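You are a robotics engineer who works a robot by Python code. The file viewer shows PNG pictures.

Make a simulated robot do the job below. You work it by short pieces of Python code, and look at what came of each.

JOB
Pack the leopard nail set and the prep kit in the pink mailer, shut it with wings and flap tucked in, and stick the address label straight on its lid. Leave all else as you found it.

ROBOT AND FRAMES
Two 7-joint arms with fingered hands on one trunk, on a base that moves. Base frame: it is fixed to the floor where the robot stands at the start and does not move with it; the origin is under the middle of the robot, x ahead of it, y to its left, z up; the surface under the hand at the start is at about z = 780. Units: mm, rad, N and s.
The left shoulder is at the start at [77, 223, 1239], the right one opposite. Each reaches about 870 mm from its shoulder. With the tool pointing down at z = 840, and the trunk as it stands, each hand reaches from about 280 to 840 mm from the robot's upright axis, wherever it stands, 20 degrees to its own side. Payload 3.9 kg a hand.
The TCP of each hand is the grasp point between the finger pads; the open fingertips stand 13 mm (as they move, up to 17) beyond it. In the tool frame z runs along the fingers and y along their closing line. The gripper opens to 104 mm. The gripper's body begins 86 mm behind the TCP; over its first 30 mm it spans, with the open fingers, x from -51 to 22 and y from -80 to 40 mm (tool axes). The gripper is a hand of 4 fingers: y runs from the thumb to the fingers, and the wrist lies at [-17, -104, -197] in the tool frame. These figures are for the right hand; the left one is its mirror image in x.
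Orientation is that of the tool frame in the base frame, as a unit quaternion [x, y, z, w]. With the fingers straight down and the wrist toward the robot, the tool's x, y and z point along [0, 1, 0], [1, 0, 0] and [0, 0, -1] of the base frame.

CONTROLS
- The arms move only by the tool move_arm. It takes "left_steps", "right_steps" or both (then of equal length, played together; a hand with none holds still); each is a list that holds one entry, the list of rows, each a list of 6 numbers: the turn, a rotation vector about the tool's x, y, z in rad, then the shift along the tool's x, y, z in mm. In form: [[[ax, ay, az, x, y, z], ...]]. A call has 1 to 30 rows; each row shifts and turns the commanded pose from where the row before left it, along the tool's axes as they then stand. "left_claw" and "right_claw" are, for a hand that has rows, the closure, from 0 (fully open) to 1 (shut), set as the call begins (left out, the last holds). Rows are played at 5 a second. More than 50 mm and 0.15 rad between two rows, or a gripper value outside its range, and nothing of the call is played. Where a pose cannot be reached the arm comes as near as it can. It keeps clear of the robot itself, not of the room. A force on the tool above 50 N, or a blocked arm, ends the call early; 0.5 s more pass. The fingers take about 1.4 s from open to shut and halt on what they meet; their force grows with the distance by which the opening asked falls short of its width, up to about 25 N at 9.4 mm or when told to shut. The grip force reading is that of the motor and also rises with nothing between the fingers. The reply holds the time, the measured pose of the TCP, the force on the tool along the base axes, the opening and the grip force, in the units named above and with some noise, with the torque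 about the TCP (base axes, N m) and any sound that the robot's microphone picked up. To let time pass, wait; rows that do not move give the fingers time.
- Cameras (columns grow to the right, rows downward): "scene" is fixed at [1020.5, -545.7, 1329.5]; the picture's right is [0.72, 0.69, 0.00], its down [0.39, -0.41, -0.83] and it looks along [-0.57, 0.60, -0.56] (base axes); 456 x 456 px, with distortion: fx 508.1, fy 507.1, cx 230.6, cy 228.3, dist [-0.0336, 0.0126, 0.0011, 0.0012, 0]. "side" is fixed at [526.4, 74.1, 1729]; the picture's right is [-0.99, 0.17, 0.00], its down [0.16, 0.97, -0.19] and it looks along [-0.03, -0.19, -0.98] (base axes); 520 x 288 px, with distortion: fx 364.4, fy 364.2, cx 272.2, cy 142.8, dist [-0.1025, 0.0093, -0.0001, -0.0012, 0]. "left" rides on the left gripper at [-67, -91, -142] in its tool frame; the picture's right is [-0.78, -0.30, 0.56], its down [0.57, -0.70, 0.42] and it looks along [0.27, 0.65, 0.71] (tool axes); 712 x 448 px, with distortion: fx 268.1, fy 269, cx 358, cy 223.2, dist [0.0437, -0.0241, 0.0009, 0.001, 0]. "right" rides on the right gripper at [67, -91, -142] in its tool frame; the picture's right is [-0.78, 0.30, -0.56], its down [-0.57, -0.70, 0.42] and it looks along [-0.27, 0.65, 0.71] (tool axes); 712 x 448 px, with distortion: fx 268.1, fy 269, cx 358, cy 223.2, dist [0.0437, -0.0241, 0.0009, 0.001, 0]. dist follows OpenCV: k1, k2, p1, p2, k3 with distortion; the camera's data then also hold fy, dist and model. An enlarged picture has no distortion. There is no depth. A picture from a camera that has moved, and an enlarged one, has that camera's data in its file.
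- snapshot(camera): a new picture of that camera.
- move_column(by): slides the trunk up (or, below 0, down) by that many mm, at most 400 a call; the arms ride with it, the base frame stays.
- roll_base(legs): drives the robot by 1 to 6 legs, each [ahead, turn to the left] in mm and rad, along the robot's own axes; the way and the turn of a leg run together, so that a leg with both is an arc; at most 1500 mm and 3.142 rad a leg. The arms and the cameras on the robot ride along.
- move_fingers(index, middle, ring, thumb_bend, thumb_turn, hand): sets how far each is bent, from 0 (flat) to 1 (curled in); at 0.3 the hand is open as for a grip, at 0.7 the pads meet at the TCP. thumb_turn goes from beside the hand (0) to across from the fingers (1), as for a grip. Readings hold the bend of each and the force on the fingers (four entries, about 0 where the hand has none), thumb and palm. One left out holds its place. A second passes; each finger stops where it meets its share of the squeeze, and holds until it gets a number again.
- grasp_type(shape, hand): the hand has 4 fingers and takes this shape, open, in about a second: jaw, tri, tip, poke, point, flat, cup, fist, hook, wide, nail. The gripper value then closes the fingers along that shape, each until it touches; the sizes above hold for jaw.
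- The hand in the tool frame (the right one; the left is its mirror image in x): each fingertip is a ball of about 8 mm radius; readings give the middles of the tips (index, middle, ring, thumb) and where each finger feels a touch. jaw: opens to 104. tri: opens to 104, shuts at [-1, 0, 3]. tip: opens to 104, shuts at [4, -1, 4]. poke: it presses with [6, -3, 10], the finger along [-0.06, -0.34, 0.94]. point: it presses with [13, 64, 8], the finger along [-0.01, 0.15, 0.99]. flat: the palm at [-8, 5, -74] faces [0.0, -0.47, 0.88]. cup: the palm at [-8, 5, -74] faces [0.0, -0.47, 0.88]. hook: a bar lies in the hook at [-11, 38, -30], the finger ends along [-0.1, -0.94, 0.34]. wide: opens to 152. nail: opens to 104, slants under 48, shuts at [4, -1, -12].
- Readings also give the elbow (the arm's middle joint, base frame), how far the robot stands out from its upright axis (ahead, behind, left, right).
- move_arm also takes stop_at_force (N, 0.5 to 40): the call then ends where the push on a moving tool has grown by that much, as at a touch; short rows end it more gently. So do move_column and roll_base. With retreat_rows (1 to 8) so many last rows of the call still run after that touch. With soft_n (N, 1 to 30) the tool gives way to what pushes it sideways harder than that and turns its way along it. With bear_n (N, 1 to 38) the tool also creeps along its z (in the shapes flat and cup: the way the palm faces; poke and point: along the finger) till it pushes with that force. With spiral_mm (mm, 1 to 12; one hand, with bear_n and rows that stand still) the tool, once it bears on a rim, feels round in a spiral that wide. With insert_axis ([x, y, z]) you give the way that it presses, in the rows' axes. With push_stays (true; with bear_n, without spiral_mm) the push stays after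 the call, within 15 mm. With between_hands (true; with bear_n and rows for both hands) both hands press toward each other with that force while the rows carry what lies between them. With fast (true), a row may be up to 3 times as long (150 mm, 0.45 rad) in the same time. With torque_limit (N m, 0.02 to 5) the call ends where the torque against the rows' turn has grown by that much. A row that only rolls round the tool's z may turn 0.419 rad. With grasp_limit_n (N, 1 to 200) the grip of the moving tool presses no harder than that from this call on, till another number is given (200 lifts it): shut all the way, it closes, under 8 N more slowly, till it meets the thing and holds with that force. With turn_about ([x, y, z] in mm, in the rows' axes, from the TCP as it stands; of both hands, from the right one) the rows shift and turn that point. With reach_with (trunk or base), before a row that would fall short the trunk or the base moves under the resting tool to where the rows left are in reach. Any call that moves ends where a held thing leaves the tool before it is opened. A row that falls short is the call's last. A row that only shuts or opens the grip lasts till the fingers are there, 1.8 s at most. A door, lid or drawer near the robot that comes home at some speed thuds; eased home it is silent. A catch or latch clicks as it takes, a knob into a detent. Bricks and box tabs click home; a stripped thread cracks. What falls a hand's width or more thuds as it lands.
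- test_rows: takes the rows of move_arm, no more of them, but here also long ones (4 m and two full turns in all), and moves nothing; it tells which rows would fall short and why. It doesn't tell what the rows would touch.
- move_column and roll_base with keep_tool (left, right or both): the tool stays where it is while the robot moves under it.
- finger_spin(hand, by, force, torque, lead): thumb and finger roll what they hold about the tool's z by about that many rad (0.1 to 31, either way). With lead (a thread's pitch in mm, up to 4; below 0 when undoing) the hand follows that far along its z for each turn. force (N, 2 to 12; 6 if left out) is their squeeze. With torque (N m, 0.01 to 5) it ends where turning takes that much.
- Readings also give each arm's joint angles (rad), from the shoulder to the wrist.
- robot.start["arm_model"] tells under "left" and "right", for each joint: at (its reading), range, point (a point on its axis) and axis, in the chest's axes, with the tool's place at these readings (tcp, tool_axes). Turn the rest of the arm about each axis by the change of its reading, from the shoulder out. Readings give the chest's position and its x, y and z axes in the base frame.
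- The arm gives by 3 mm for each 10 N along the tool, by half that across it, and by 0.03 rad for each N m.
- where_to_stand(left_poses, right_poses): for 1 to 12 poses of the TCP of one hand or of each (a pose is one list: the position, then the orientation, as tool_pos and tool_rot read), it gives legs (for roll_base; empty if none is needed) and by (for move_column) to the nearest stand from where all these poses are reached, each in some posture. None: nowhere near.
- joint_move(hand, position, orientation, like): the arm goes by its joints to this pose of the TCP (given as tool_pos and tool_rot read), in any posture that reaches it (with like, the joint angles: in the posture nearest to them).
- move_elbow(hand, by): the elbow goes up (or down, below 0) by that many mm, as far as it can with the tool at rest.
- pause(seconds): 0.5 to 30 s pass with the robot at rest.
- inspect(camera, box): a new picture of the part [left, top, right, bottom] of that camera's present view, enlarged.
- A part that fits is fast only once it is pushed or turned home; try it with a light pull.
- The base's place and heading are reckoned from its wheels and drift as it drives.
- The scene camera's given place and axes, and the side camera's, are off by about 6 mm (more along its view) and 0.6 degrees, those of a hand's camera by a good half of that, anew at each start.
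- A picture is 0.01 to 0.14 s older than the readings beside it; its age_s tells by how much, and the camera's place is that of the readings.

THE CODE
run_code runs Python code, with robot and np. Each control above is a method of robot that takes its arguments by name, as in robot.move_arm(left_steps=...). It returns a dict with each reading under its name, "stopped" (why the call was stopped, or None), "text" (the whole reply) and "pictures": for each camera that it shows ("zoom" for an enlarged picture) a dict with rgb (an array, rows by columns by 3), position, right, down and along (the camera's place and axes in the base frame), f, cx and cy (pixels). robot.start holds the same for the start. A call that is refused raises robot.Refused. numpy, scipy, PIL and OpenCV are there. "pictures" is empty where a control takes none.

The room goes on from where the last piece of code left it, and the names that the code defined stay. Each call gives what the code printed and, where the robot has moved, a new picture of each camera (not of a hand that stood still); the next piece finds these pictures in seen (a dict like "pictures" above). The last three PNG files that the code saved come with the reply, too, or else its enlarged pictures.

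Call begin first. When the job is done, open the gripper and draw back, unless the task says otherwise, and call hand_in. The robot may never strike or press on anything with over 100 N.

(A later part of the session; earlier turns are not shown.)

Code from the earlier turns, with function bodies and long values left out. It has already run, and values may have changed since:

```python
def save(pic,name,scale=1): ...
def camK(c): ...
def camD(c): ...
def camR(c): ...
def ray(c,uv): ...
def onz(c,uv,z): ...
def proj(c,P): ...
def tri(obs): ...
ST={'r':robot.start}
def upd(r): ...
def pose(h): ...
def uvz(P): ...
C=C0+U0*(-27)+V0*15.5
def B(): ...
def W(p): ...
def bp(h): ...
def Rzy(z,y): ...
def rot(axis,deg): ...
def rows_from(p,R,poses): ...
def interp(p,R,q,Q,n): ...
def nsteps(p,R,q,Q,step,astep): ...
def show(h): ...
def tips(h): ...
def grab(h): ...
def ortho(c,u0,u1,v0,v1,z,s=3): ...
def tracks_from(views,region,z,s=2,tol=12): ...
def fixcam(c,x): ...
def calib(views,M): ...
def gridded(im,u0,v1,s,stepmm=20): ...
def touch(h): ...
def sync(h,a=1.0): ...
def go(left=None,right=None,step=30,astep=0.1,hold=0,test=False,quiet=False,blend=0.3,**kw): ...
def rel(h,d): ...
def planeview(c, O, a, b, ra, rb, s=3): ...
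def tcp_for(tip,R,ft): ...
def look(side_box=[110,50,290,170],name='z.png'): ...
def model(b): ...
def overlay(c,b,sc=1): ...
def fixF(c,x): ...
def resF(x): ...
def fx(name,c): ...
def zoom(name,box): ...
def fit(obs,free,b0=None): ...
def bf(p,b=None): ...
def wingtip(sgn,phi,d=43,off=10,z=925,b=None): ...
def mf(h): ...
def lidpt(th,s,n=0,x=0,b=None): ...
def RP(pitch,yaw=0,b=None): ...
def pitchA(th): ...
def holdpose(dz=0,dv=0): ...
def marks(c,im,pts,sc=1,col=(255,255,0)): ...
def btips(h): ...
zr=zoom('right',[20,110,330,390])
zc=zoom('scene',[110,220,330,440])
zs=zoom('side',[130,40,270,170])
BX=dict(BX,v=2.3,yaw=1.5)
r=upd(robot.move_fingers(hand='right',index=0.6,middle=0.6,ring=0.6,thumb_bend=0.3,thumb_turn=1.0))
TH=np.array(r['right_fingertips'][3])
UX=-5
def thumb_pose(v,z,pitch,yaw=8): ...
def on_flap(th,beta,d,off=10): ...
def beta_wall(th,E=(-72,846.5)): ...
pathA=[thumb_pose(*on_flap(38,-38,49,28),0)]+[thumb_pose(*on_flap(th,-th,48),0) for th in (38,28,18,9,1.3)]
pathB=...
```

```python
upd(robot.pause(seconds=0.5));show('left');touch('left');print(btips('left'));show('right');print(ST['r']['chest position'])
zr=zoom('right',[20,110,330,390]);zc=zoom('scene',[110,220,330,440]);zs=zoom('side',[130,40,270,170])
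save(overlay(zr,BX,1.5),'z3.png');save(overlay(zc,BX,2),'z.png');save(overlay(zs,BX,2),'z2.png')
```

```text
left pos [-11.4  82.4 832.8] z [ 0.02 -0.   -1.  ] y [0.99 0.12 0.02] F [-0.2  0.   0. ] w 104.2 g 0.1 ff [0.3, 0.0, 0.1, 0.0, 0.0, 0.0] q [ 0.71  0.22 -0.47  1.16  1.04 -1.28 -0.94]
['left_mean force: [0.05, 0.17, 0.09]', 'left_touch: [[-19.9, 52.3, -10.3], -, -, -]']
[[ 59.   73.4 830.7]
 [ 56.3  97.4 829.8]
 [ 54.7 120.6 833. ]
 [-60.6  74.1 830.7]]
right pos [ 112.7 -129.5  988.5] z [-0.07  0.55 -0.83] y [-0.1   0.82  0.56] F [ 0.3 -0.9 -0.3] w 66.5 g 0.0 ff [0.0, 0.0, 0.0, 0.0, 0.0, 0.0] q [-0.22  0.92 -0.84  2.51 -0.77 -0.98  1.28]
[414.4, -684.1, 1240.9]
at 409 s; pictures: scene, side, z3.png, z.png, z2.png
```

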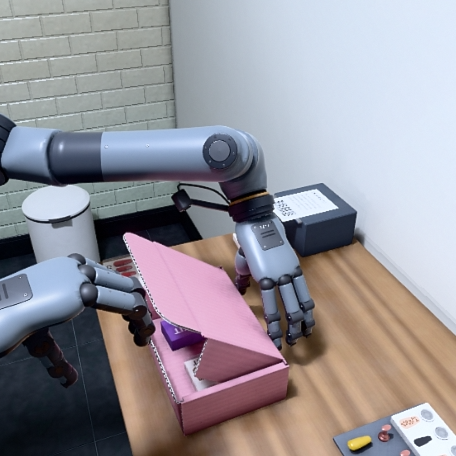

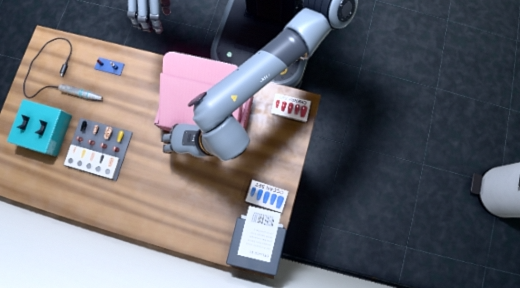

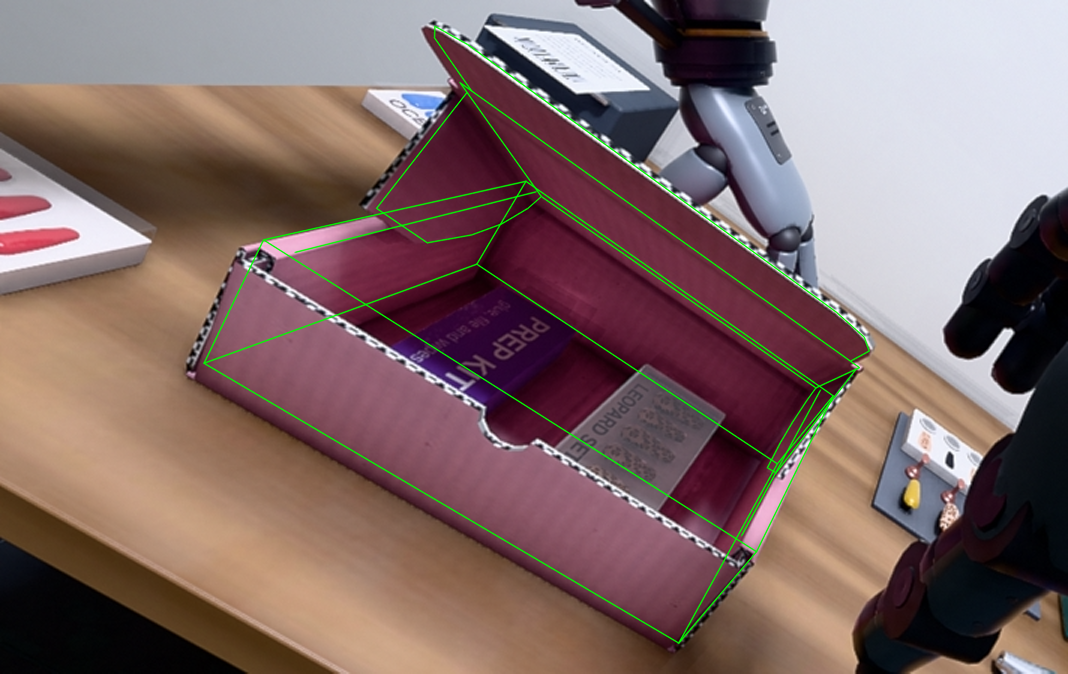

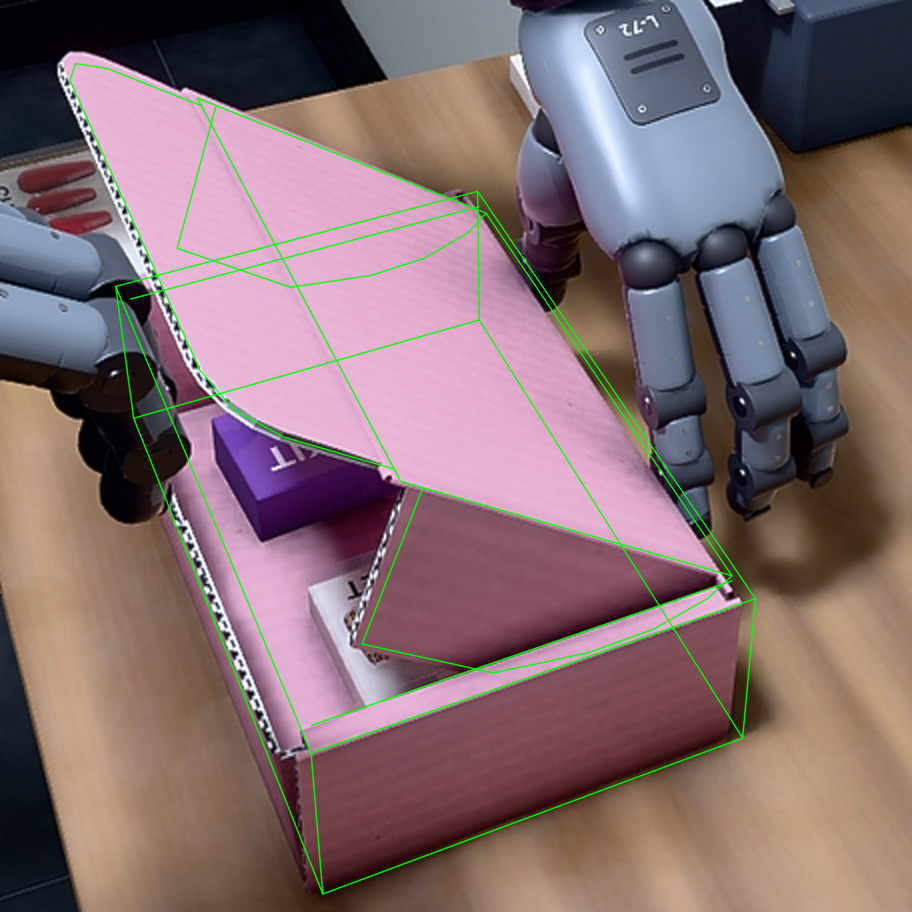

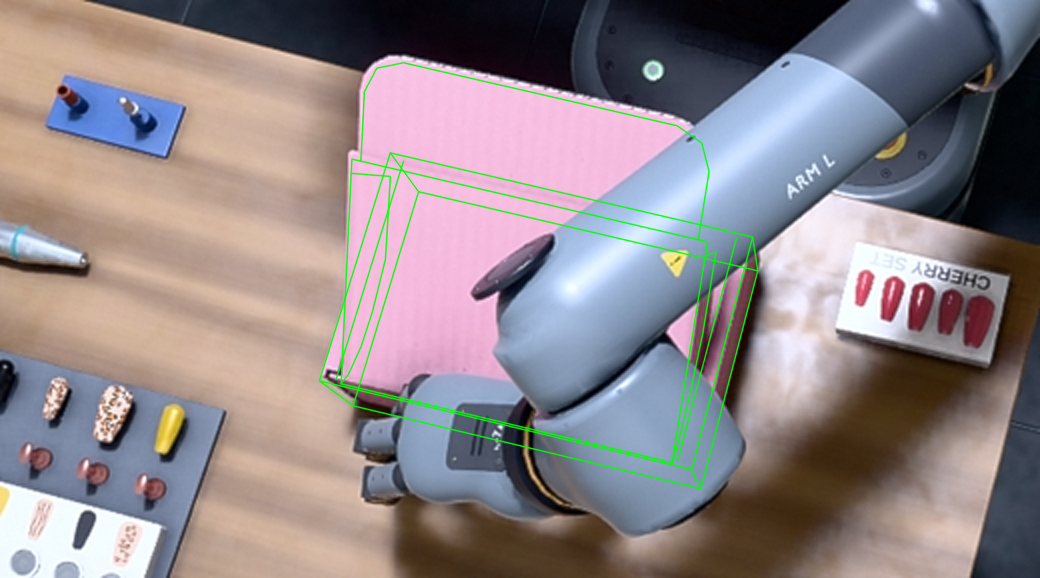

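```python
BX=fit([(zc,2,{'botFR':(307,892),'botBR':(728,738),'topBR':(740,601),'lidR':(388,479),'topBL':(460,189),'lidL':(185,92)}),(zr,1.5,{'botFL':(187,376),'botFR':(676,651),'lidR':(861,368),'lidL':(452,82),'wL1':(364,205)}),(zs,2,{'topBR':(324,374),'lidR':(349,152)})],['u','v','yaw','lid'])
sync('left');print(btips('left'))
TH=np.array(ST['r']['right_fingertips'][3])
p0,R0=thumb_pose(*on_flap(38,-38,50,28),0)
go(right=[([150,-60,1000],RP(15,8)),(p0+[130,-20,15],R0),(p0+[0,0,10],R0),(p0,R0)],step=20,astep=0.08,hold=1)
print(btips('right'))
```

```text
{'u': -8.4, 'v': -3.0, 'yaw': 2.0, 'lid': 39.1, 'wl': 93.3, 'wr': 90.6, 'fl': 0.0} max px 6.8
[[ 60.1  78.2 830.7]
 [ 57.7 102.3 829.8]
 [ 56.3 125.5 833. ]
 [-59.4  79.9 830.7]]
off by 181.6 ["right hand out of reach, approached as far as the arm can: row 2 (row 2: the arm would meet the robot's body; short by 15.0 mm and 0.07 rad)"]
right pos [ 120.6 -115.7  990.4] z [-0.06  0.49 -0.87] y [-0.12  0.86  0.5 ] F [ 0.5 -0.2 -0.6] w 66.5 g 0.0 ff [0.0, 0.0, 0.1, 0.0, 0.0, 0.0] q [-0.44  0.39 -0.65  2.51 -0.52 -0.89  0.58]
[[ 114.   -97.   997.1]
 [ 133.4  -96.2  997. ]
 [ 154.4  -95.2 1000.8]
 [ 130.3 -167.9  959.8]]
at 410 s; pictures: scene, right, side
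```

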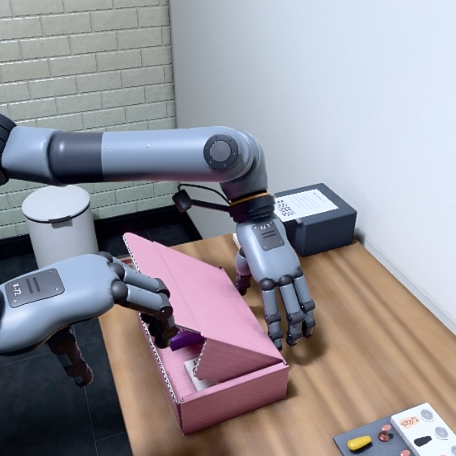

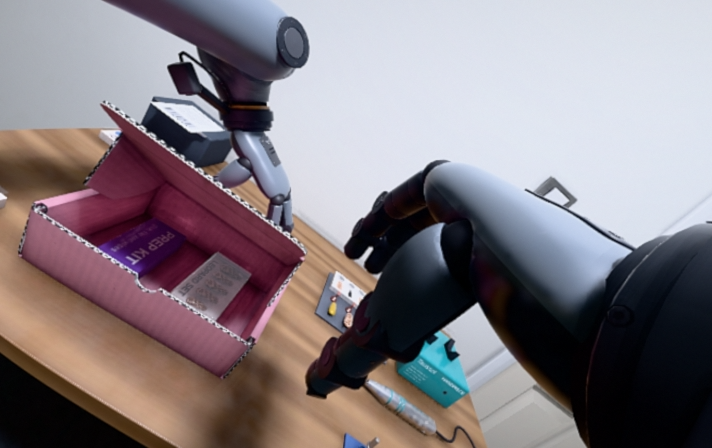

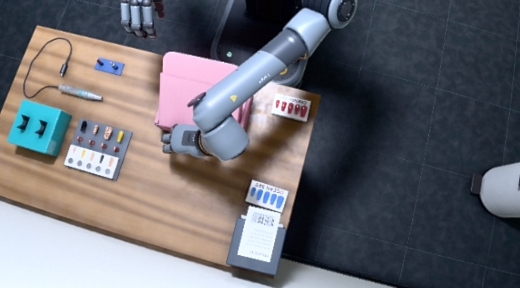

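```python
print(B().T@(np.array(ST['r']['right_elbow'])-C))
r=upd(robot.move_elbow(hand='right',by=50));sync('right');show('right');print(B().T@(np.array(r['right_elbow'])-C))
plan=[([165,-50,985],None),([165,-20,995],RP(12,8)),(p0+[130,-10,15],R0),(p0+[0,0,10],R0),(p0,R0)]
go(right=plan,step=25,astep=0.1,test=True)
```

```text
[ 297.768 -589.247  988.5  ]
right pos [ 120.3 -115.7  990.5] z [-0.06  0.49 -0.87] y [-0.12  0.86  0.5 ] F [0.4 0.3 0.8] w 66.5 g 0.1 ff [0.1, 0.0, 0.0, 0.0, 0.0, 0.1] q [-0.4   0.48 -0.67  2.51 -0.54 -0.91  0.69]
[ 324.62  -578.495  993.   ]
right hand would fall short: row 17 (row 17: the arm would meet the other arm; short by 4.0 mm and 0.0 rad; the last pose is in reach with the trunk moved by 50.0 mm; with reach_with the robot looks for a place from which the rows are in reach)
right fingertips at the last pose, as now bent (base frame): [[618.0, -165.0, 978.0], [638.0, -170.0, 978.0], [657.0, -175.0, 981.0], [607.0, -246.0, 980.0]]
at 410 s; pictures: scene, side
```

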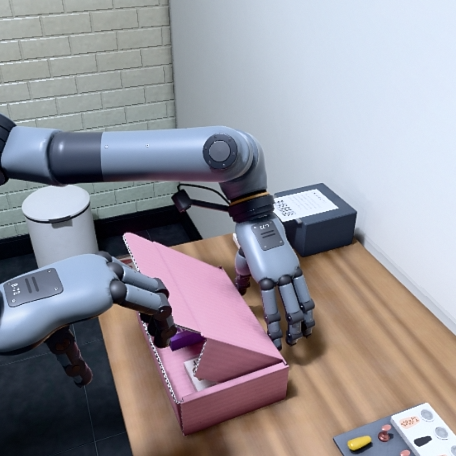

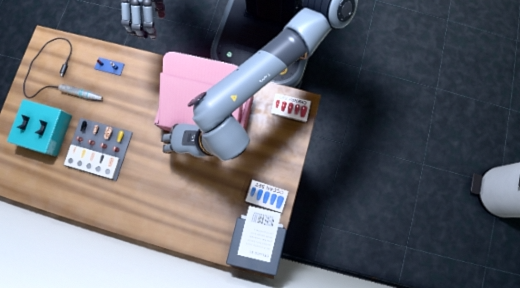

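```python
UX=15
def thumb_pose(v,z,pitch,yaw=12): 
    R=RP(pitch,yaw);return (tcp_for(bf([UX,v,z]),R,TH),R)
p0,R0=thumb_pose(*on_flap(39,-39,50,26),0)
plan=[([165,-50,985],None),([165,-20,995],RP(12,12)),(p0+[115,-10,15],R0),(p0+[0,0,8],R0),(p0,R0)]
pathA=[thumb_pose(*on_flap(th,-th,49),0) for th in (38,28,18,9,1.3)]
pathB=[thumb_pose(*on_flap(th,beta_wall(th),44),p) for th,p in ((2,8),(3,16),(4,22),(6,25),(10,25),(15,25),(20,25),(25,25))]
go(right=plan+pathA+pathB,step=45,astep=0.2,test=True)
```

```text
every row is in reach
right fingertips at the last pose, as now bent (base frame): [[624.0, -195.0, 895.0], [643.0, -199.0, 895.0], [663.0, -204.0, 898.0], [619.0, -271.0, 863.0]]
at 410 s; pictures: scene, side
```

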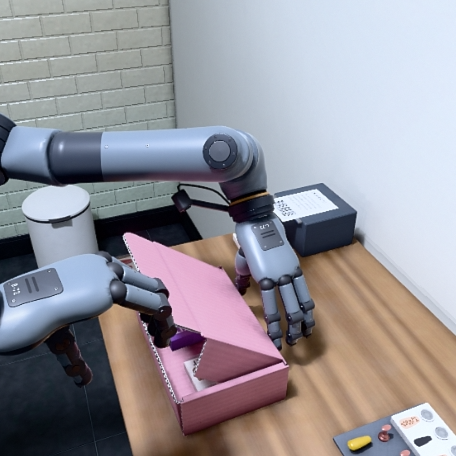

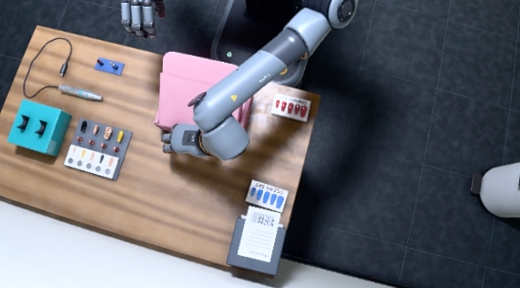

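```python
go(right=plan,step=20,astep=0.08,hold=1);print(btips('right')[3])
if np.linalg.norm(bp('right')[0]-p0)<6:
    for ps in pathA:
        go(right=ps,step=6,hold=2,quiet=True);print(mf('right').round(1),btips('right')[3],ST['r']['right_fingertips'][3],ST['r']['right_finger forces'],'L',mf('left').round(1))
touch('right')
zr=zoom('right',[150,180,450,448]);zc=zoom('scene',[90,230,320,456])
save(zr,'z3.png',1.5);save(overlay(zc,dict(BX,lid=1,fl=5),2),'z.png')
```

```text
right pos [ -7.4  -0.  982.3] z [-0.  0. -1.] y [-0.24  0.97  0.  ] F [1.6 0.7 0. ] w 66.5 g 0.0 ff [0.0, 0.0, 0.1, 0.1, 0.0, 0.1] q [ 0.58  0.34 -0.78  1.98  0.24 -1.59  0.78]
[ 13.6 -55.3 981.2]
[-0.1  0.3  0.2] [ 13.6 -68.7 964.2] [-0.2, -59.6, 1.0] [0.0, 0.0, 0.0, 0.1, 0.0, 0.1] L [ 0.2 -0.4 -0.3]
[ 0.1 -0.2  0.5] [ 15.6 -93.2 940.5] [-1.5, -64.1, -1.0] [0.0, 0.1, 0.0, 0.0, 0.1, 0.0] L [-0.4  0.1  0.2]
[0.  0.2 0.7] [  13.3 -101.3  910.5] [-0.1, -57.4, 1.6] [0.0, 0.0, 0.1, 0.0, 0.6, 0.0] L [-0.2  0.2 -0.1]
[0.2 0.  0.5] [  19.4 -106.9  882.3] [-4.9, -55.9, 1.4] [0.0, 0.0, 0.0, 0.1, 0.6, 0.0] L [-0.1  0.4 -0.1]
[0.1 0.2 3.3] [  19.8 -110.2  859.9] [-4.9, -55.9, 1.4] [4.0, 0.0, 0.1, 0.0, 0.0, 0.1] L [0.3 0.4 0.1]
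['right_mean force: [0.15, 0.19, 3.29]', 'right_touch: [[13.2, 20.7, 13.0], -, -, -]']
at 424 s; pictures: scene, right, side, z3.png, z.png
```

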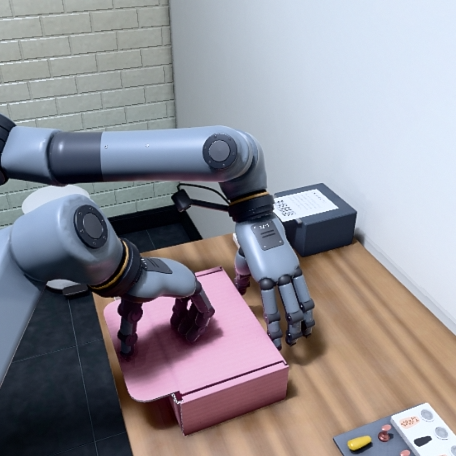

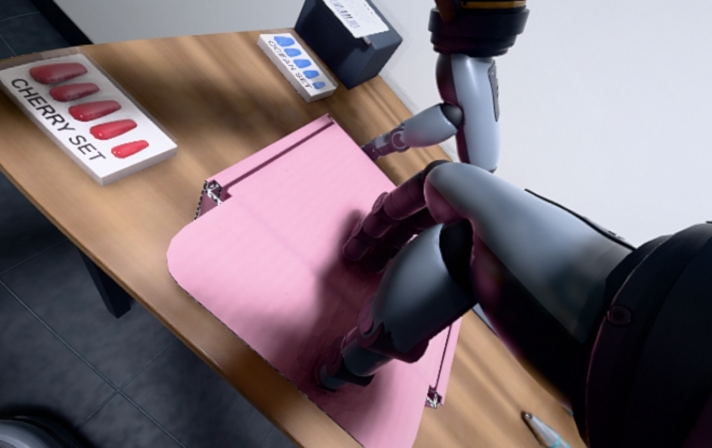

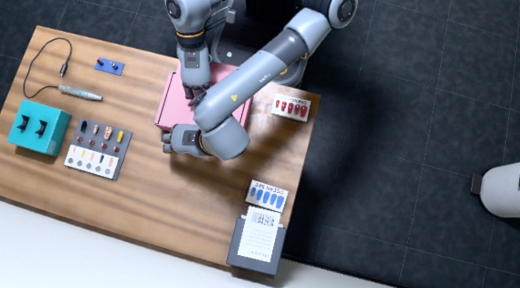

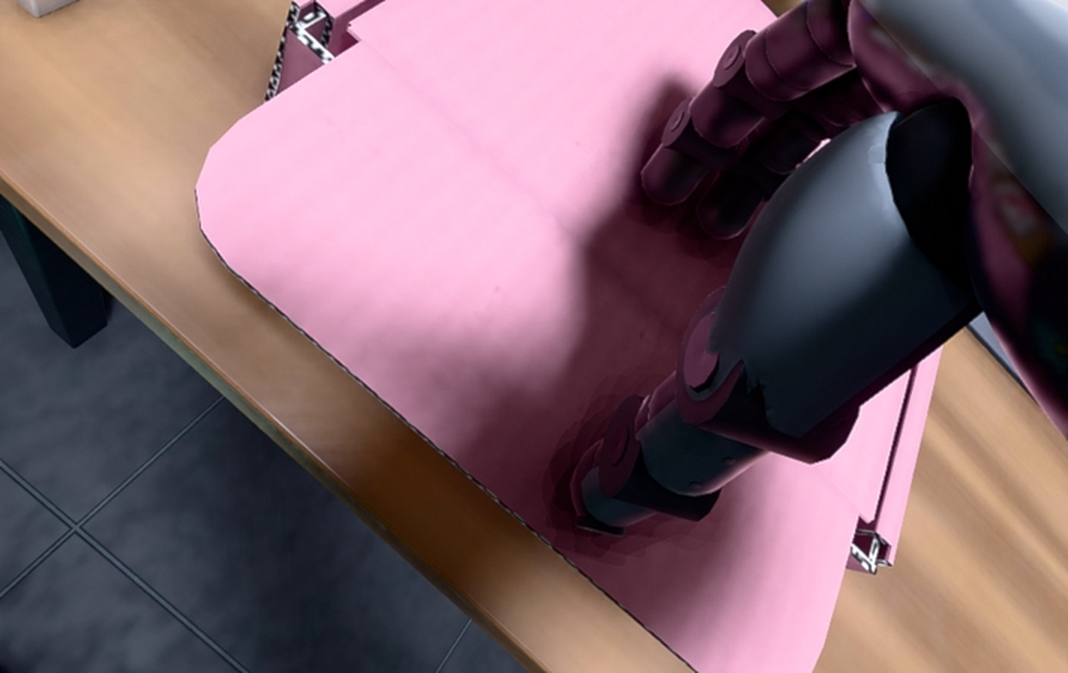

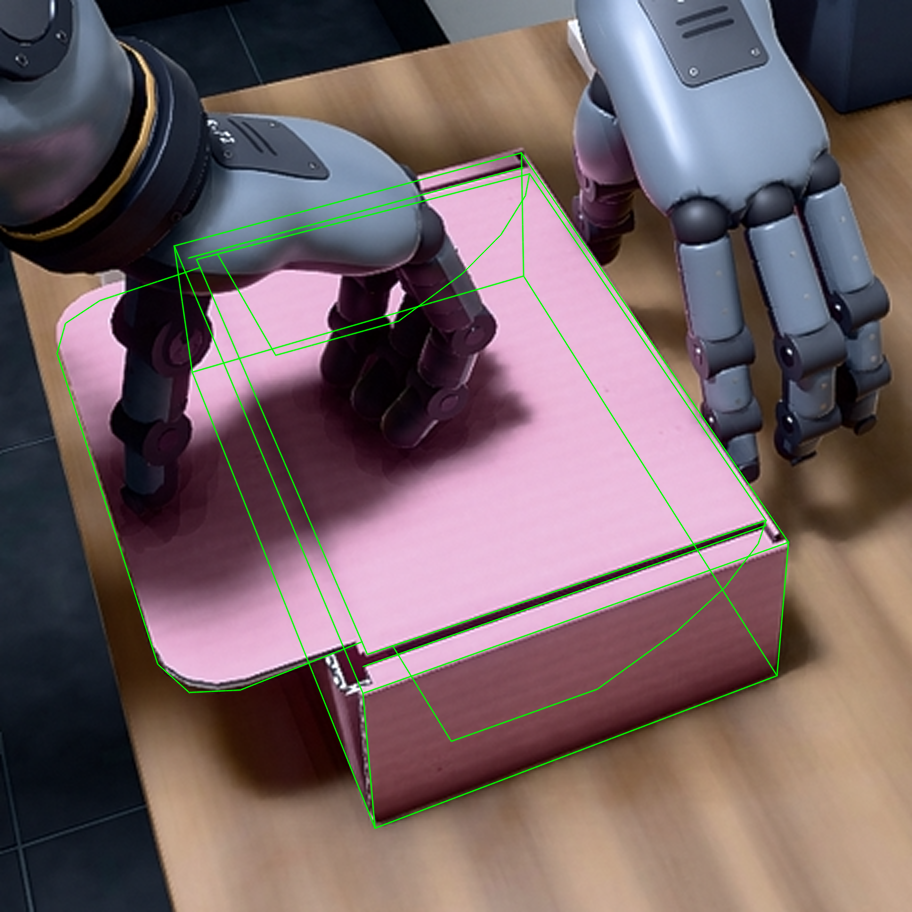

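```python
TH=np.array(ST['r']['right_fingertips'][3])
def status(): print('R',mf('right').round(1),'thumb',btips('right')[3],ST['r']['right_fingertips'][3],ST['r']['right_finger forces'],'L',mf('left').round(1),ST['r']['left_finger forces'])
ims=[]
for (th,p,d) in ((1.3,5,46),(2,9,45),(2.5,13,44),(3,17,43),(4,22,42)):
    go(right=thumb_pose(*on_flap(th,beta_wall(th),d),p),step=3,astep=0.03,hold=2,quiet=True);status()
    ims.append(zoom('scene',[90,230,320,456])['rgb'])
    if np.linalg.norm(mf('right'))>12: break
touch('right')
save(np.hstack(ims[1:-1]),'z2.png')
zr=zoom('right',[150,180,450,448]);zc=zoom('scene',[90,230,320,456])
save(zr,'z3.png',1.5);save(overlay(zc,dict(BX,lid=4,fl=47),2),'z.png')
```

```text
R [0.7 0.1 0.5] thumb [  14.9 -112.2  857.7] [-4.9, -55.9, 1.4] [0.0, 0.0, 0.0, 0.0, 0.4, 0.0] L [0.  0.5 0.1] [0.1, 0.0, 0.1, 0.0, 0.0, 0.0]
R [ 0.6 -1.   3.6] thumb [  14.6 -115.   848. ] [-5.3, -58.1, 1.0] [0.0, 0.8, 0.0, 0.0, 3.9, 0.0] L [ 0.1  0.1 -0.4] [0.0, 0.0, 0.0, 0.1, 0.1, 0.0]
R [ 1.1 -1.6  8.2] thumb [  15.4 -114.3  845.3] [-6.1, -58.6, 0.8] [0.1, 2.3, 0.0, 0.0, 6.2, 0.1] L [0.  0.1 0.2] [0.0, 0.0, 0.0, 0.0, 0.0, 0.0]
R [-0.1 -3.4  8. ] thumb [  14.2 -114.9  841.1] [-4.8, -60.9, 0.5] [0.0, 1.1, 0.0, 0.1, 7.6, 0.1] L [-0.7 -0.1  0. ] [0.1, 0.0, 0.1, 0.0, 0.1, 0.0]
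R [ 0.8 -4.8 10.6] thumb [  16.3 -110.5  836.3] [-6.6, -60.4, -0.3] [0.0, 2.7, 0.1, 0.1, 8.7, 0.1] L [0.3 0.8 0. ] [1.2, 0.0, 0.0, 0.0, 0.1, 0.0]
['right_mean force: [-1.26, -4.72, 10.59]', 'right_touch: [-, [-14.2, 19.9, 12.8], -, [-6.5, -59.7, 6.2]]']
at 430 s; pictures: scene, right, side, z2.png, z3.png, z.png
```

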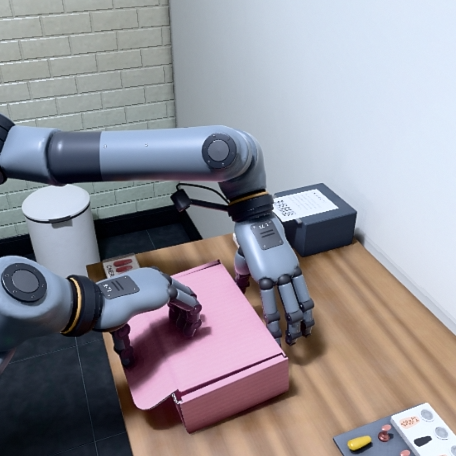

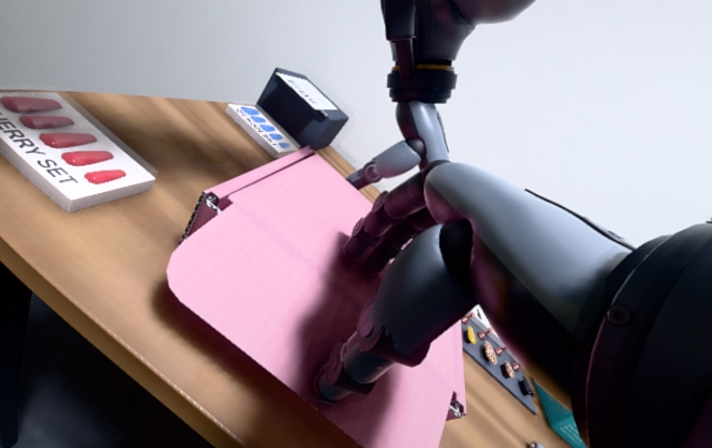

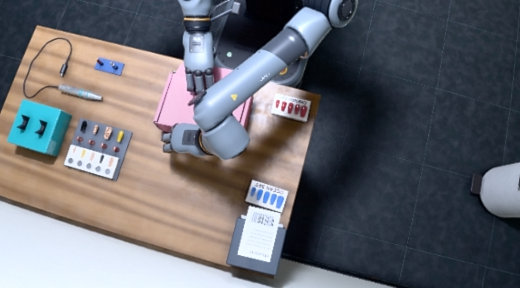

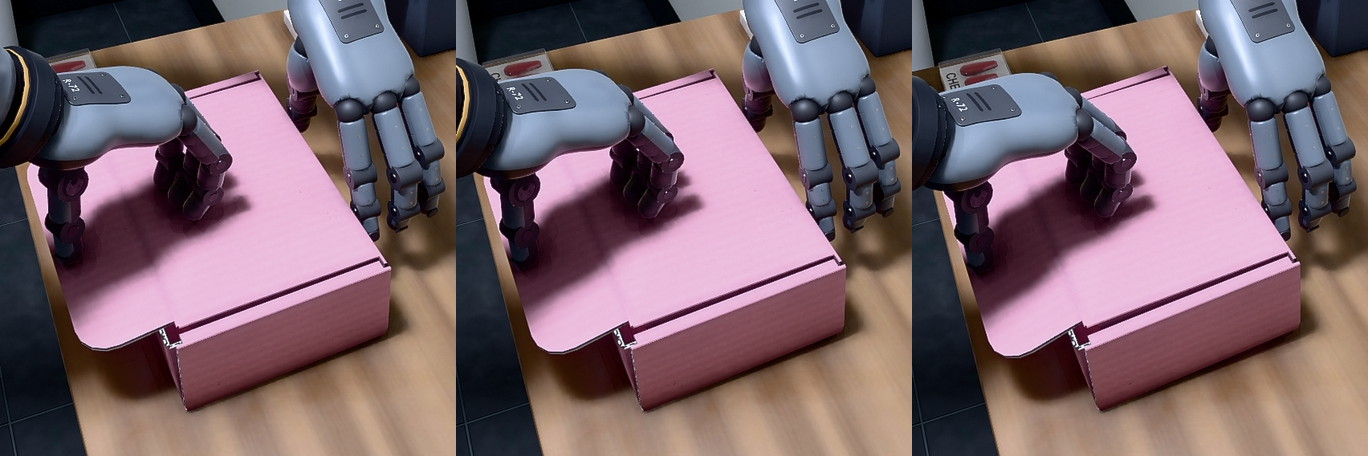

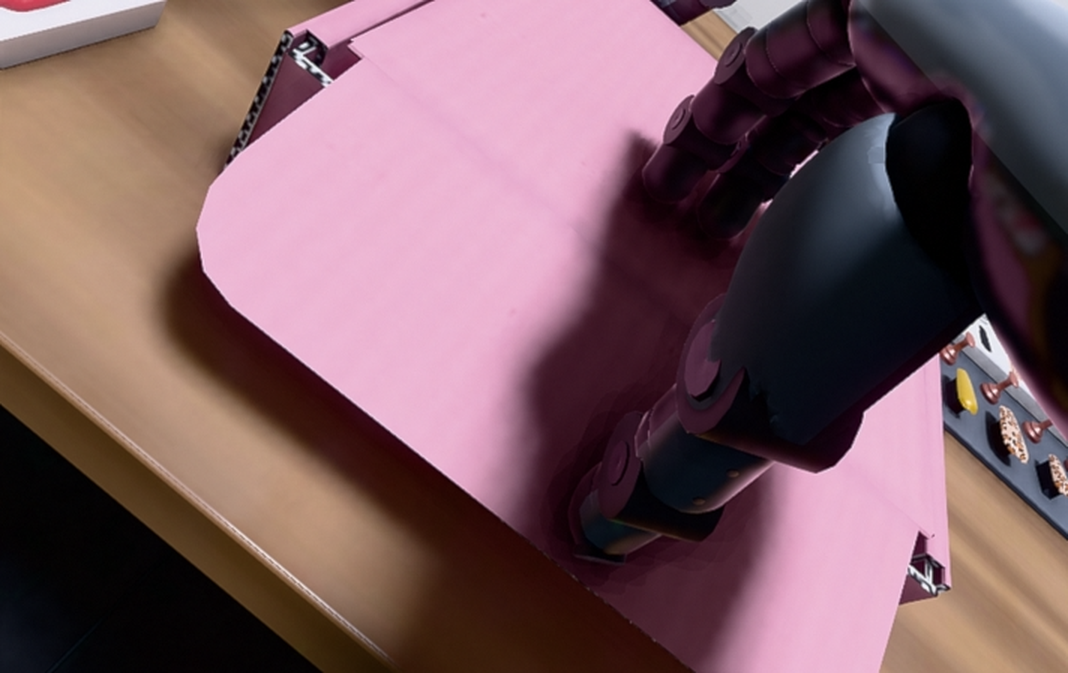

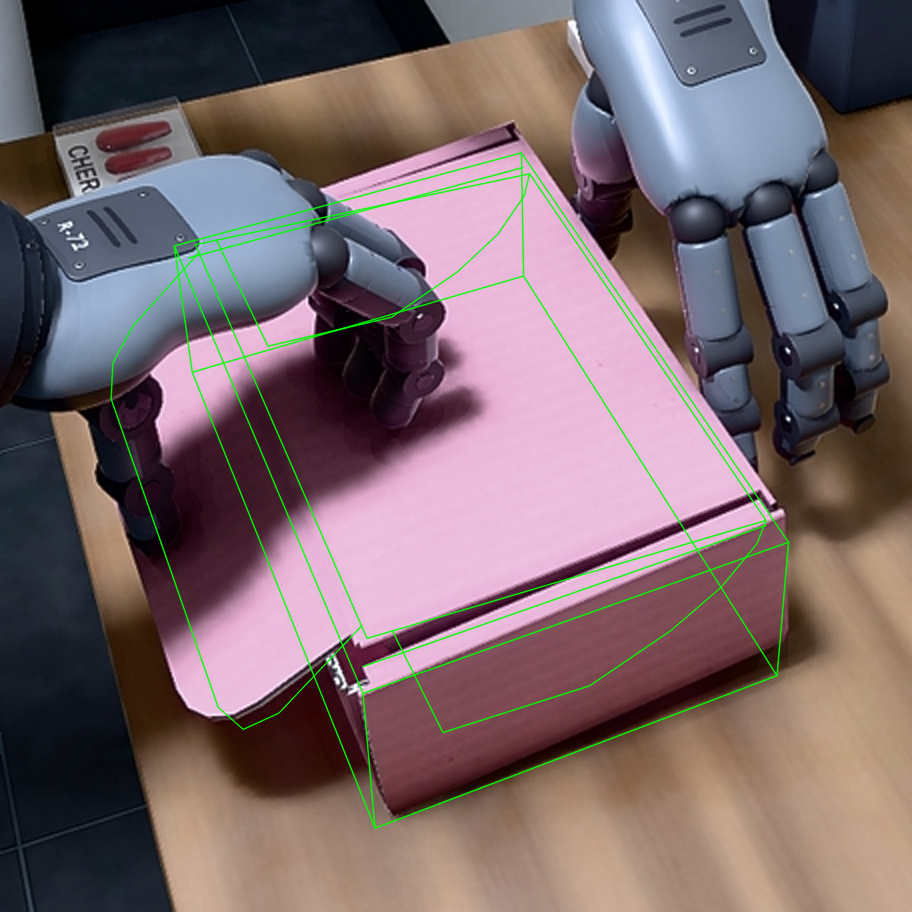

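```python
TH=np.array([-5.5,-60,0.5])
ims=[]
for (v,z,p) in ((-100,833,25),(-96,833,28),(-92,834,30)):
    go(right=thumb_pose(v,z,p),step=2,astep=0.02,hold=3,quiet=True);status()
    ims.append(zoom('scene',[90,230,320,456])['rgb'])
    if np.linalg.norm(mf('right'))>16: break
touch('right');touch('left')
save(np.hstack(ims),'z2.png')
zr=zoom('right',[150,180,450,448]);zc=zoom('scene',[90,230,320,456])
save(zr,'z3.png',1.5);save(overlay(zc,dict(BX,lid=9,fl=62),2),'z.png')
```

```text
STOPPED: stopped in row 4 (right hand): the held thing left the tool; the commanded pose is now the measured one
R [ 1.7 -3.6  3.2] thumb [  14.1 -109.6  836.4] [-4.4, -61.6, 0.1] [0.0, 0.1, 0.1, 0.1, 5.0, 0.0] L [ 0.   2.4 -0.5] [1.7, 0.0, 0.0, 0.0, 0.7, 0.1]
R [ 0.2 -7.8  4.2] thumb [  12.9 -102.7  834. ] [-4.2, -64.3, -1.1] [0.1, 0.1, 0.0, 0.0, 7.6, 0.1] L [0.4 5.9 0.6] [4.1, 0.0, 0.0, 0.0, 2.0, 0.0]
R [ 0.6 -7.8  2.6] thumb [  14.5 -100.6  830.9] [-4.4, -66.2, -1.3] [0.0, 0.0, 0.0, 0.0, 6.5, 0.1] L [0.6 7.5 0.8] [5.3, 0.0, 0.0, 0.0, 2.0, 0.1]
['right_mean force: [-2.7, -7.35, 2.56]', 'right_touch: [-, -, -, [-5.2, -64.6, 5.0]]']
['left_mean force: [3.61, 6.58, 0.77]', 'left_touch: [[-19.4, 47.8, -13.3], -, -, [-10.9, -57.5, -20.8]]']
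at 438 s; pictures: scene, right, left, side, z2.png, z3.png, z.png
```

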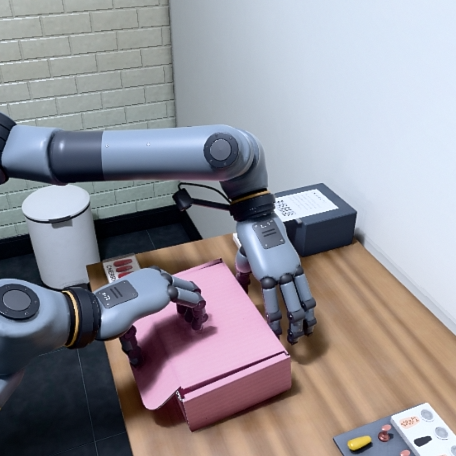

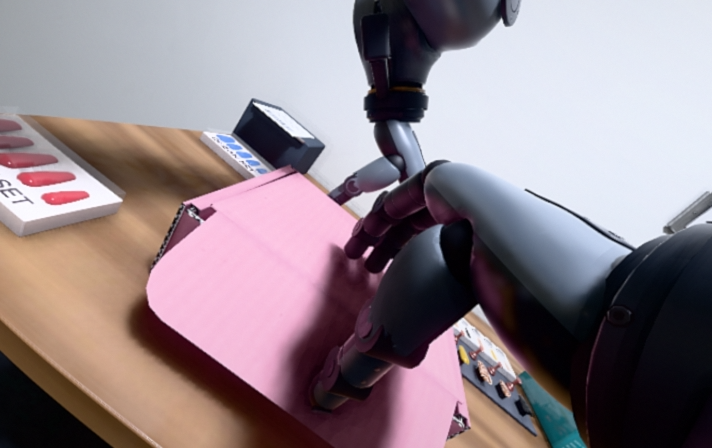

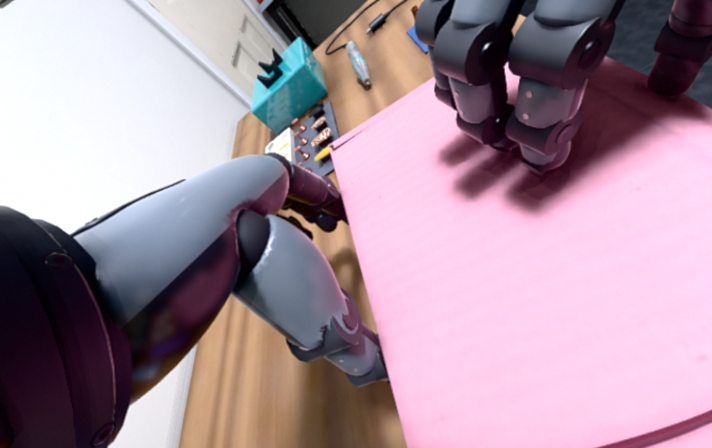

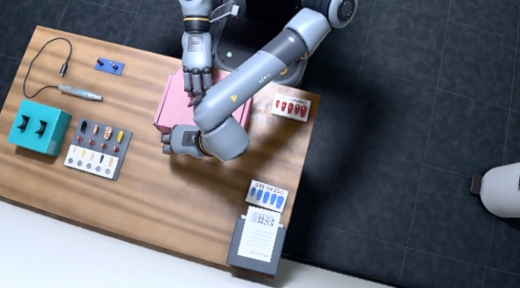

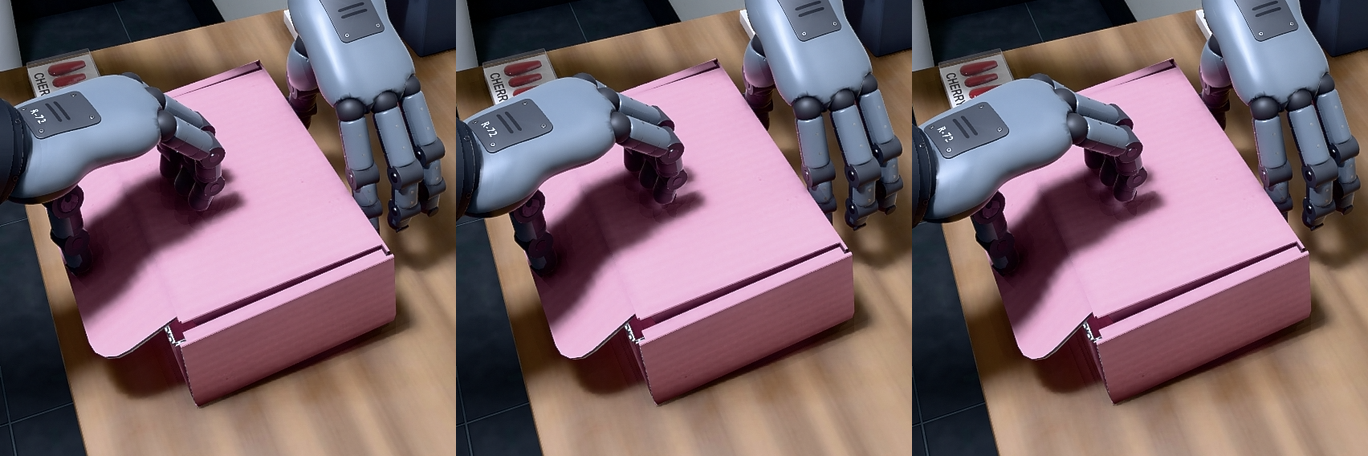

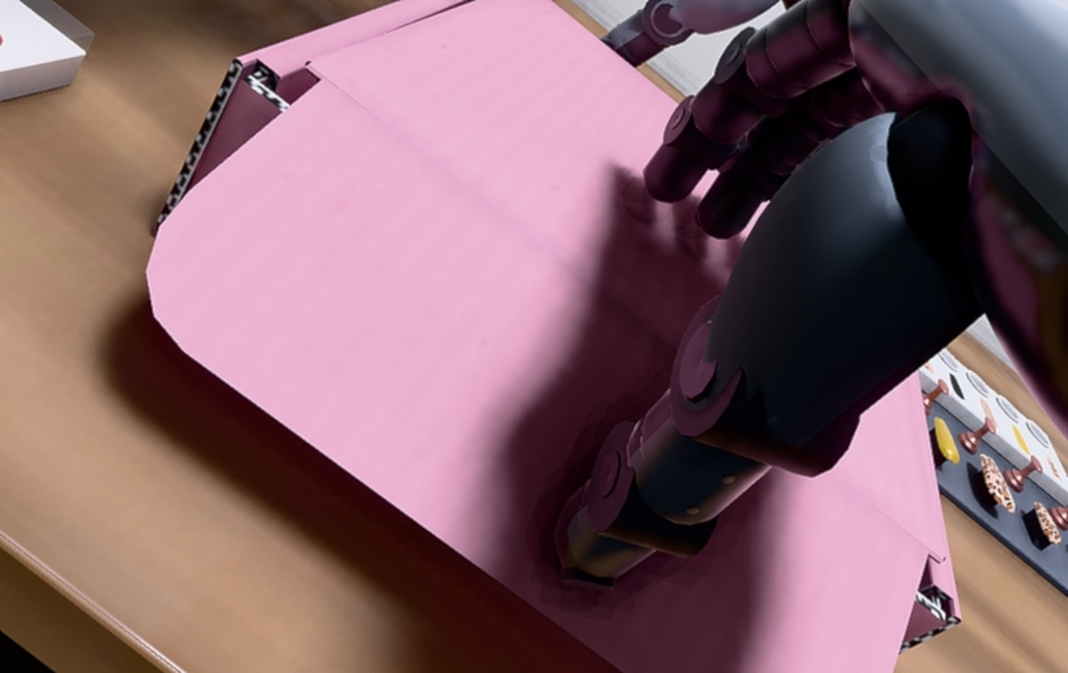

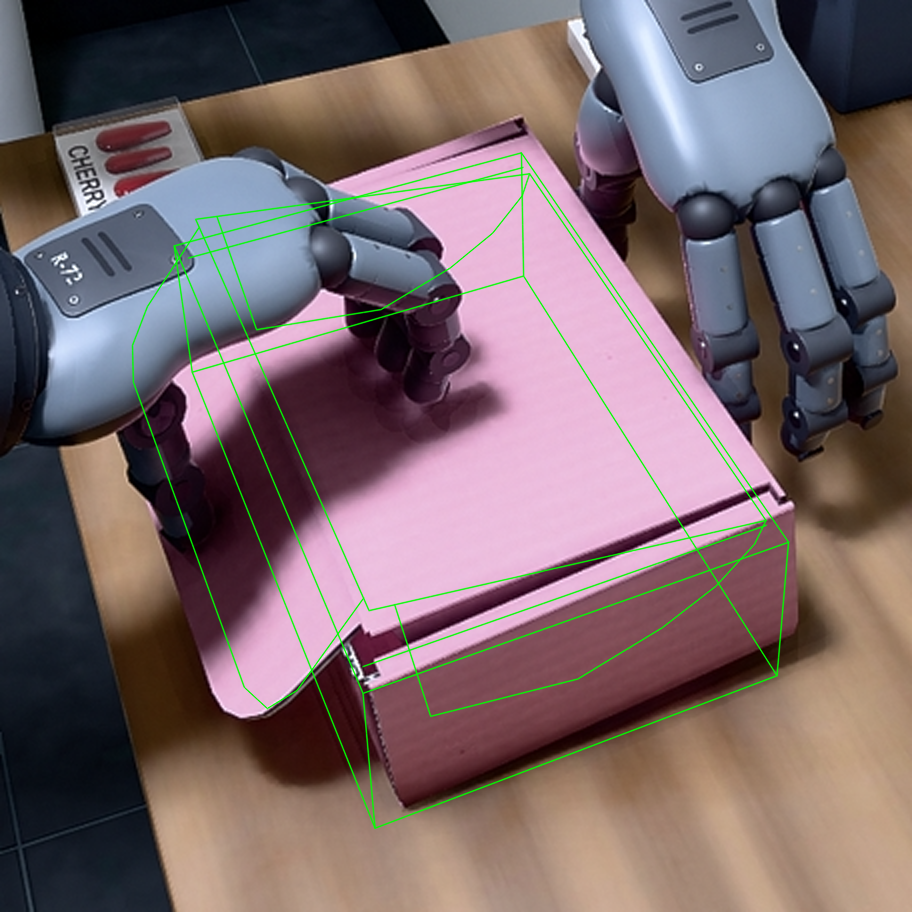

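```python
go(left=(rel('left',[0,0,-8]),None),step=2,hold=2,quiet=True);status()
go(left=(rel('left',[0,0,-7]),None),step=2,hold=2,quiet=True);status()
touch('left');touch('right')
zr=zoom('right',[150,180,450,448]);zc=zoom('scene',[90,230,320,456])
save(zr,'z3.png',1.5);save(overlay(zc,dict(BX,lid=7,fl=50),2),'z.png')
```

```text
R [ 0.2 -6.   3.3] thumb [ 13.4 -98.6 831.4] [-4.4, -65.3, -1.2] [0.0, 0.1, 0.1, 0.1, 6.2, 0.0] L [-0.4  7.4  1.1] [5.7, 0.0, 0.0, 0.1, 2.4, 0.0]
R [ 0.3 -5.3  3.5] thumb [ 12.7 -97.1 832.9] [-4.2, -63.8, -1.7] [0.1, 0.0, 0.1, 0.0, 6.2, 0.1] L [-1.7  5.6  1.4] [4.2, 0.1, 0.0, 0.2, 1.7, 0.0]
['left_mean force: [0.79, 5.79, 1.38]', 'left_touch: [[-18.6, 48.6, -19.1], -, -, [-10.0, -54.4, -23.7]]']
['right_mean force: [-1.92, -4.92, 3.53]', 'right_touch: [-, -, -, [-5.0, -63.3, 5.3]]']
at 444 s; pictures: scene, left, side, z3.png, z.png
```

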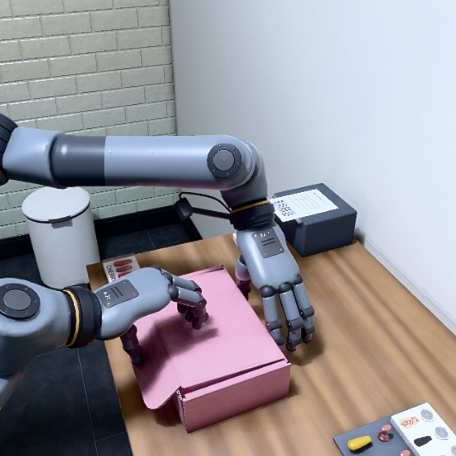

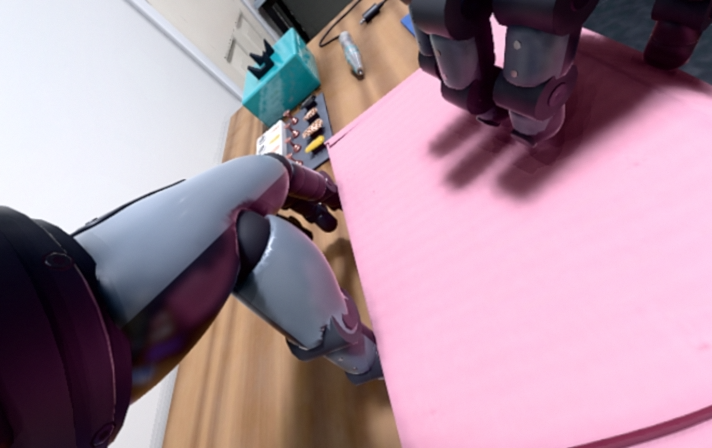

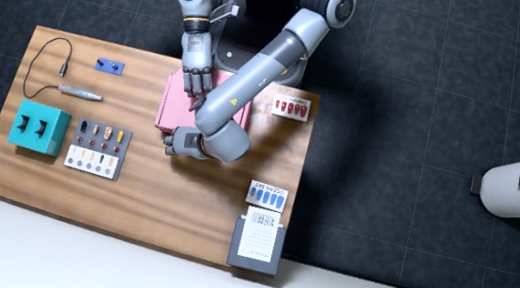

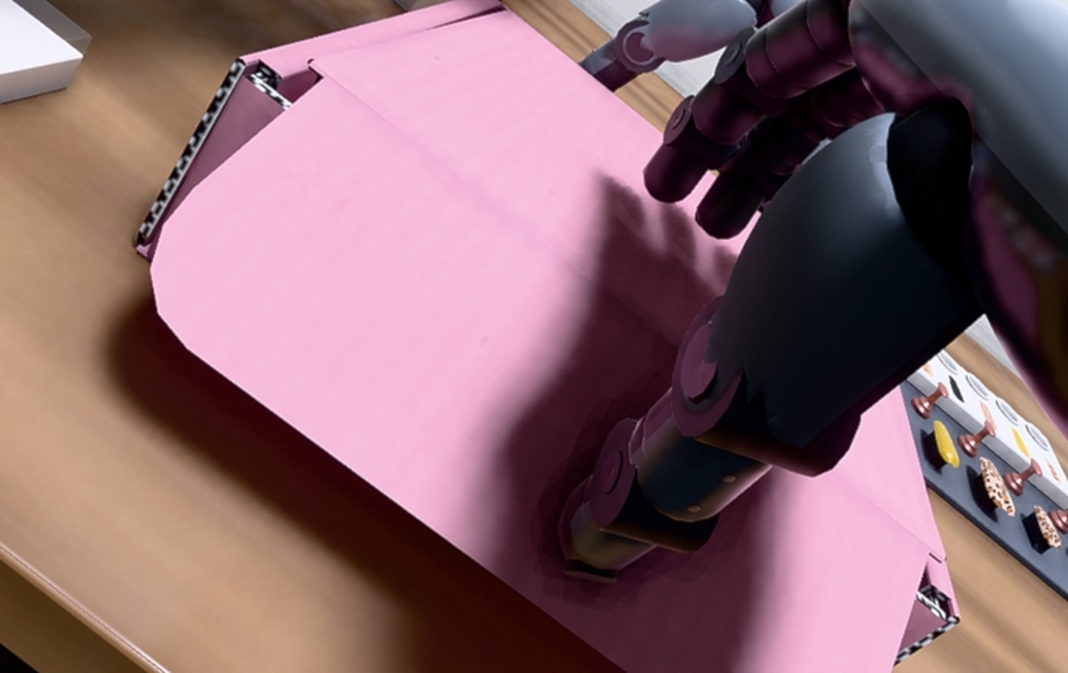

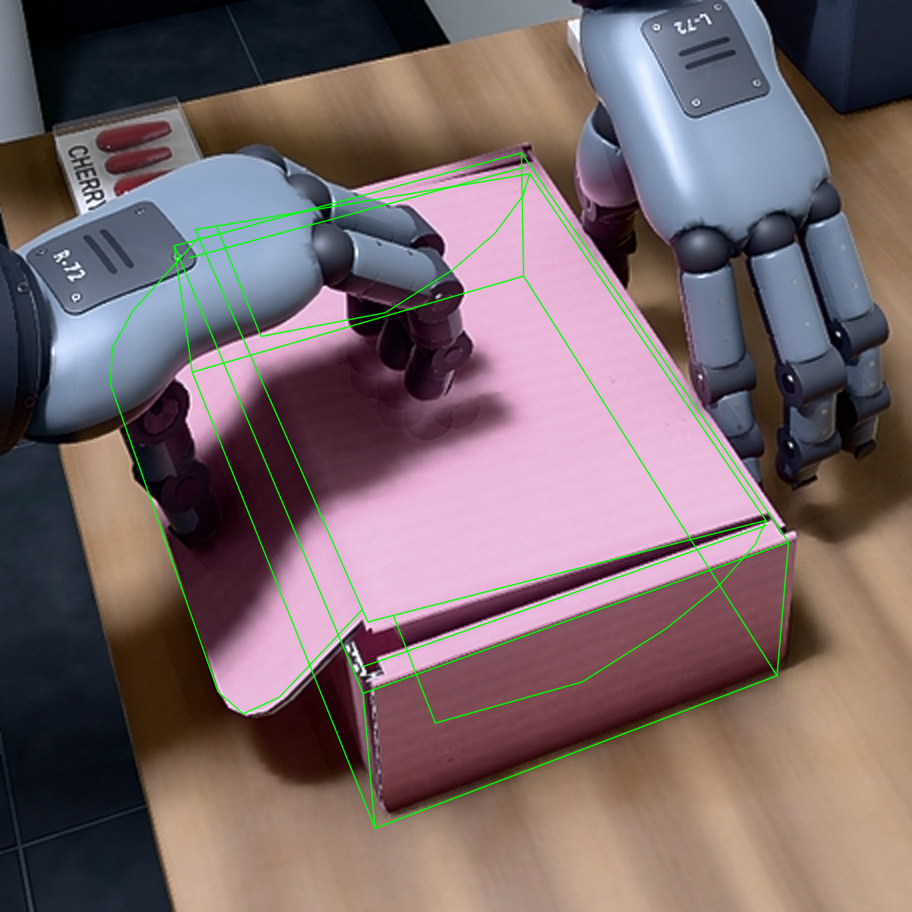

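```python
BX=fit([(zc,2,{'botFR':(387,812),'topBR':(796,537),'topBL':(529,146),'lidR':(371,630),'topFR':(377,680)}),(zr,1.5,{'botFL':(140,252),'topFL':(237,59),'lidL':(312,63),'lidR':(944,558),'topFR':(958,617)})],['u','v','yaw','lid'],dict(BX,lid=5,fl=48))
t=btips('right')[3];print(t)
def solve_state(t):
    # lid angle given, thumb centre -> flap slope and d
    a=np.radians(BX['lid']);c=np.array([69.5-135*np.cos(a),843.5+135*np.sin(a)]);e=np.array(t[1:])-c
    d=np.sqrt(e@e-100);be=np.degrees(np.arctan2(-e[1],-e[0])+np.arctan2(10,d));return d,be
print(solve_state(t))
for th in (6,8,10,13,16,20,23,25,27): print(th,round(beta_wall(th,(-76,846.5)),1),on_flap(th,beta_wall(th,(-76,846.5)),45).round(1))
```

```text
{'u': -10.2, 'v': 0.1, 'yaw': 2.2, 'lid': 3.8, 'wl': 93.3, 'wr': 90.6, 'fl': 48.0} max px 7.8
[  14.  -100.4  832.9]
(np.float64(38.96984489452236), np.float64(43.37645513852352))
6 44.7 [-103.8  833.1]
8 53.2 [-99.2 832.2]
10 58.5 [-95.5 833.8]
13 63.0 [-91.4 838.3]
16 65.3 [-88.2 844. ]
20 66.6 [-84.4 852.3]
23 66.9 [-81.6 858.8]
25 66.8 [-79.8 863.1]
27 66.6 [-77.8 867.5]
at 444 s; pictures: none, as the robot has not moved
```

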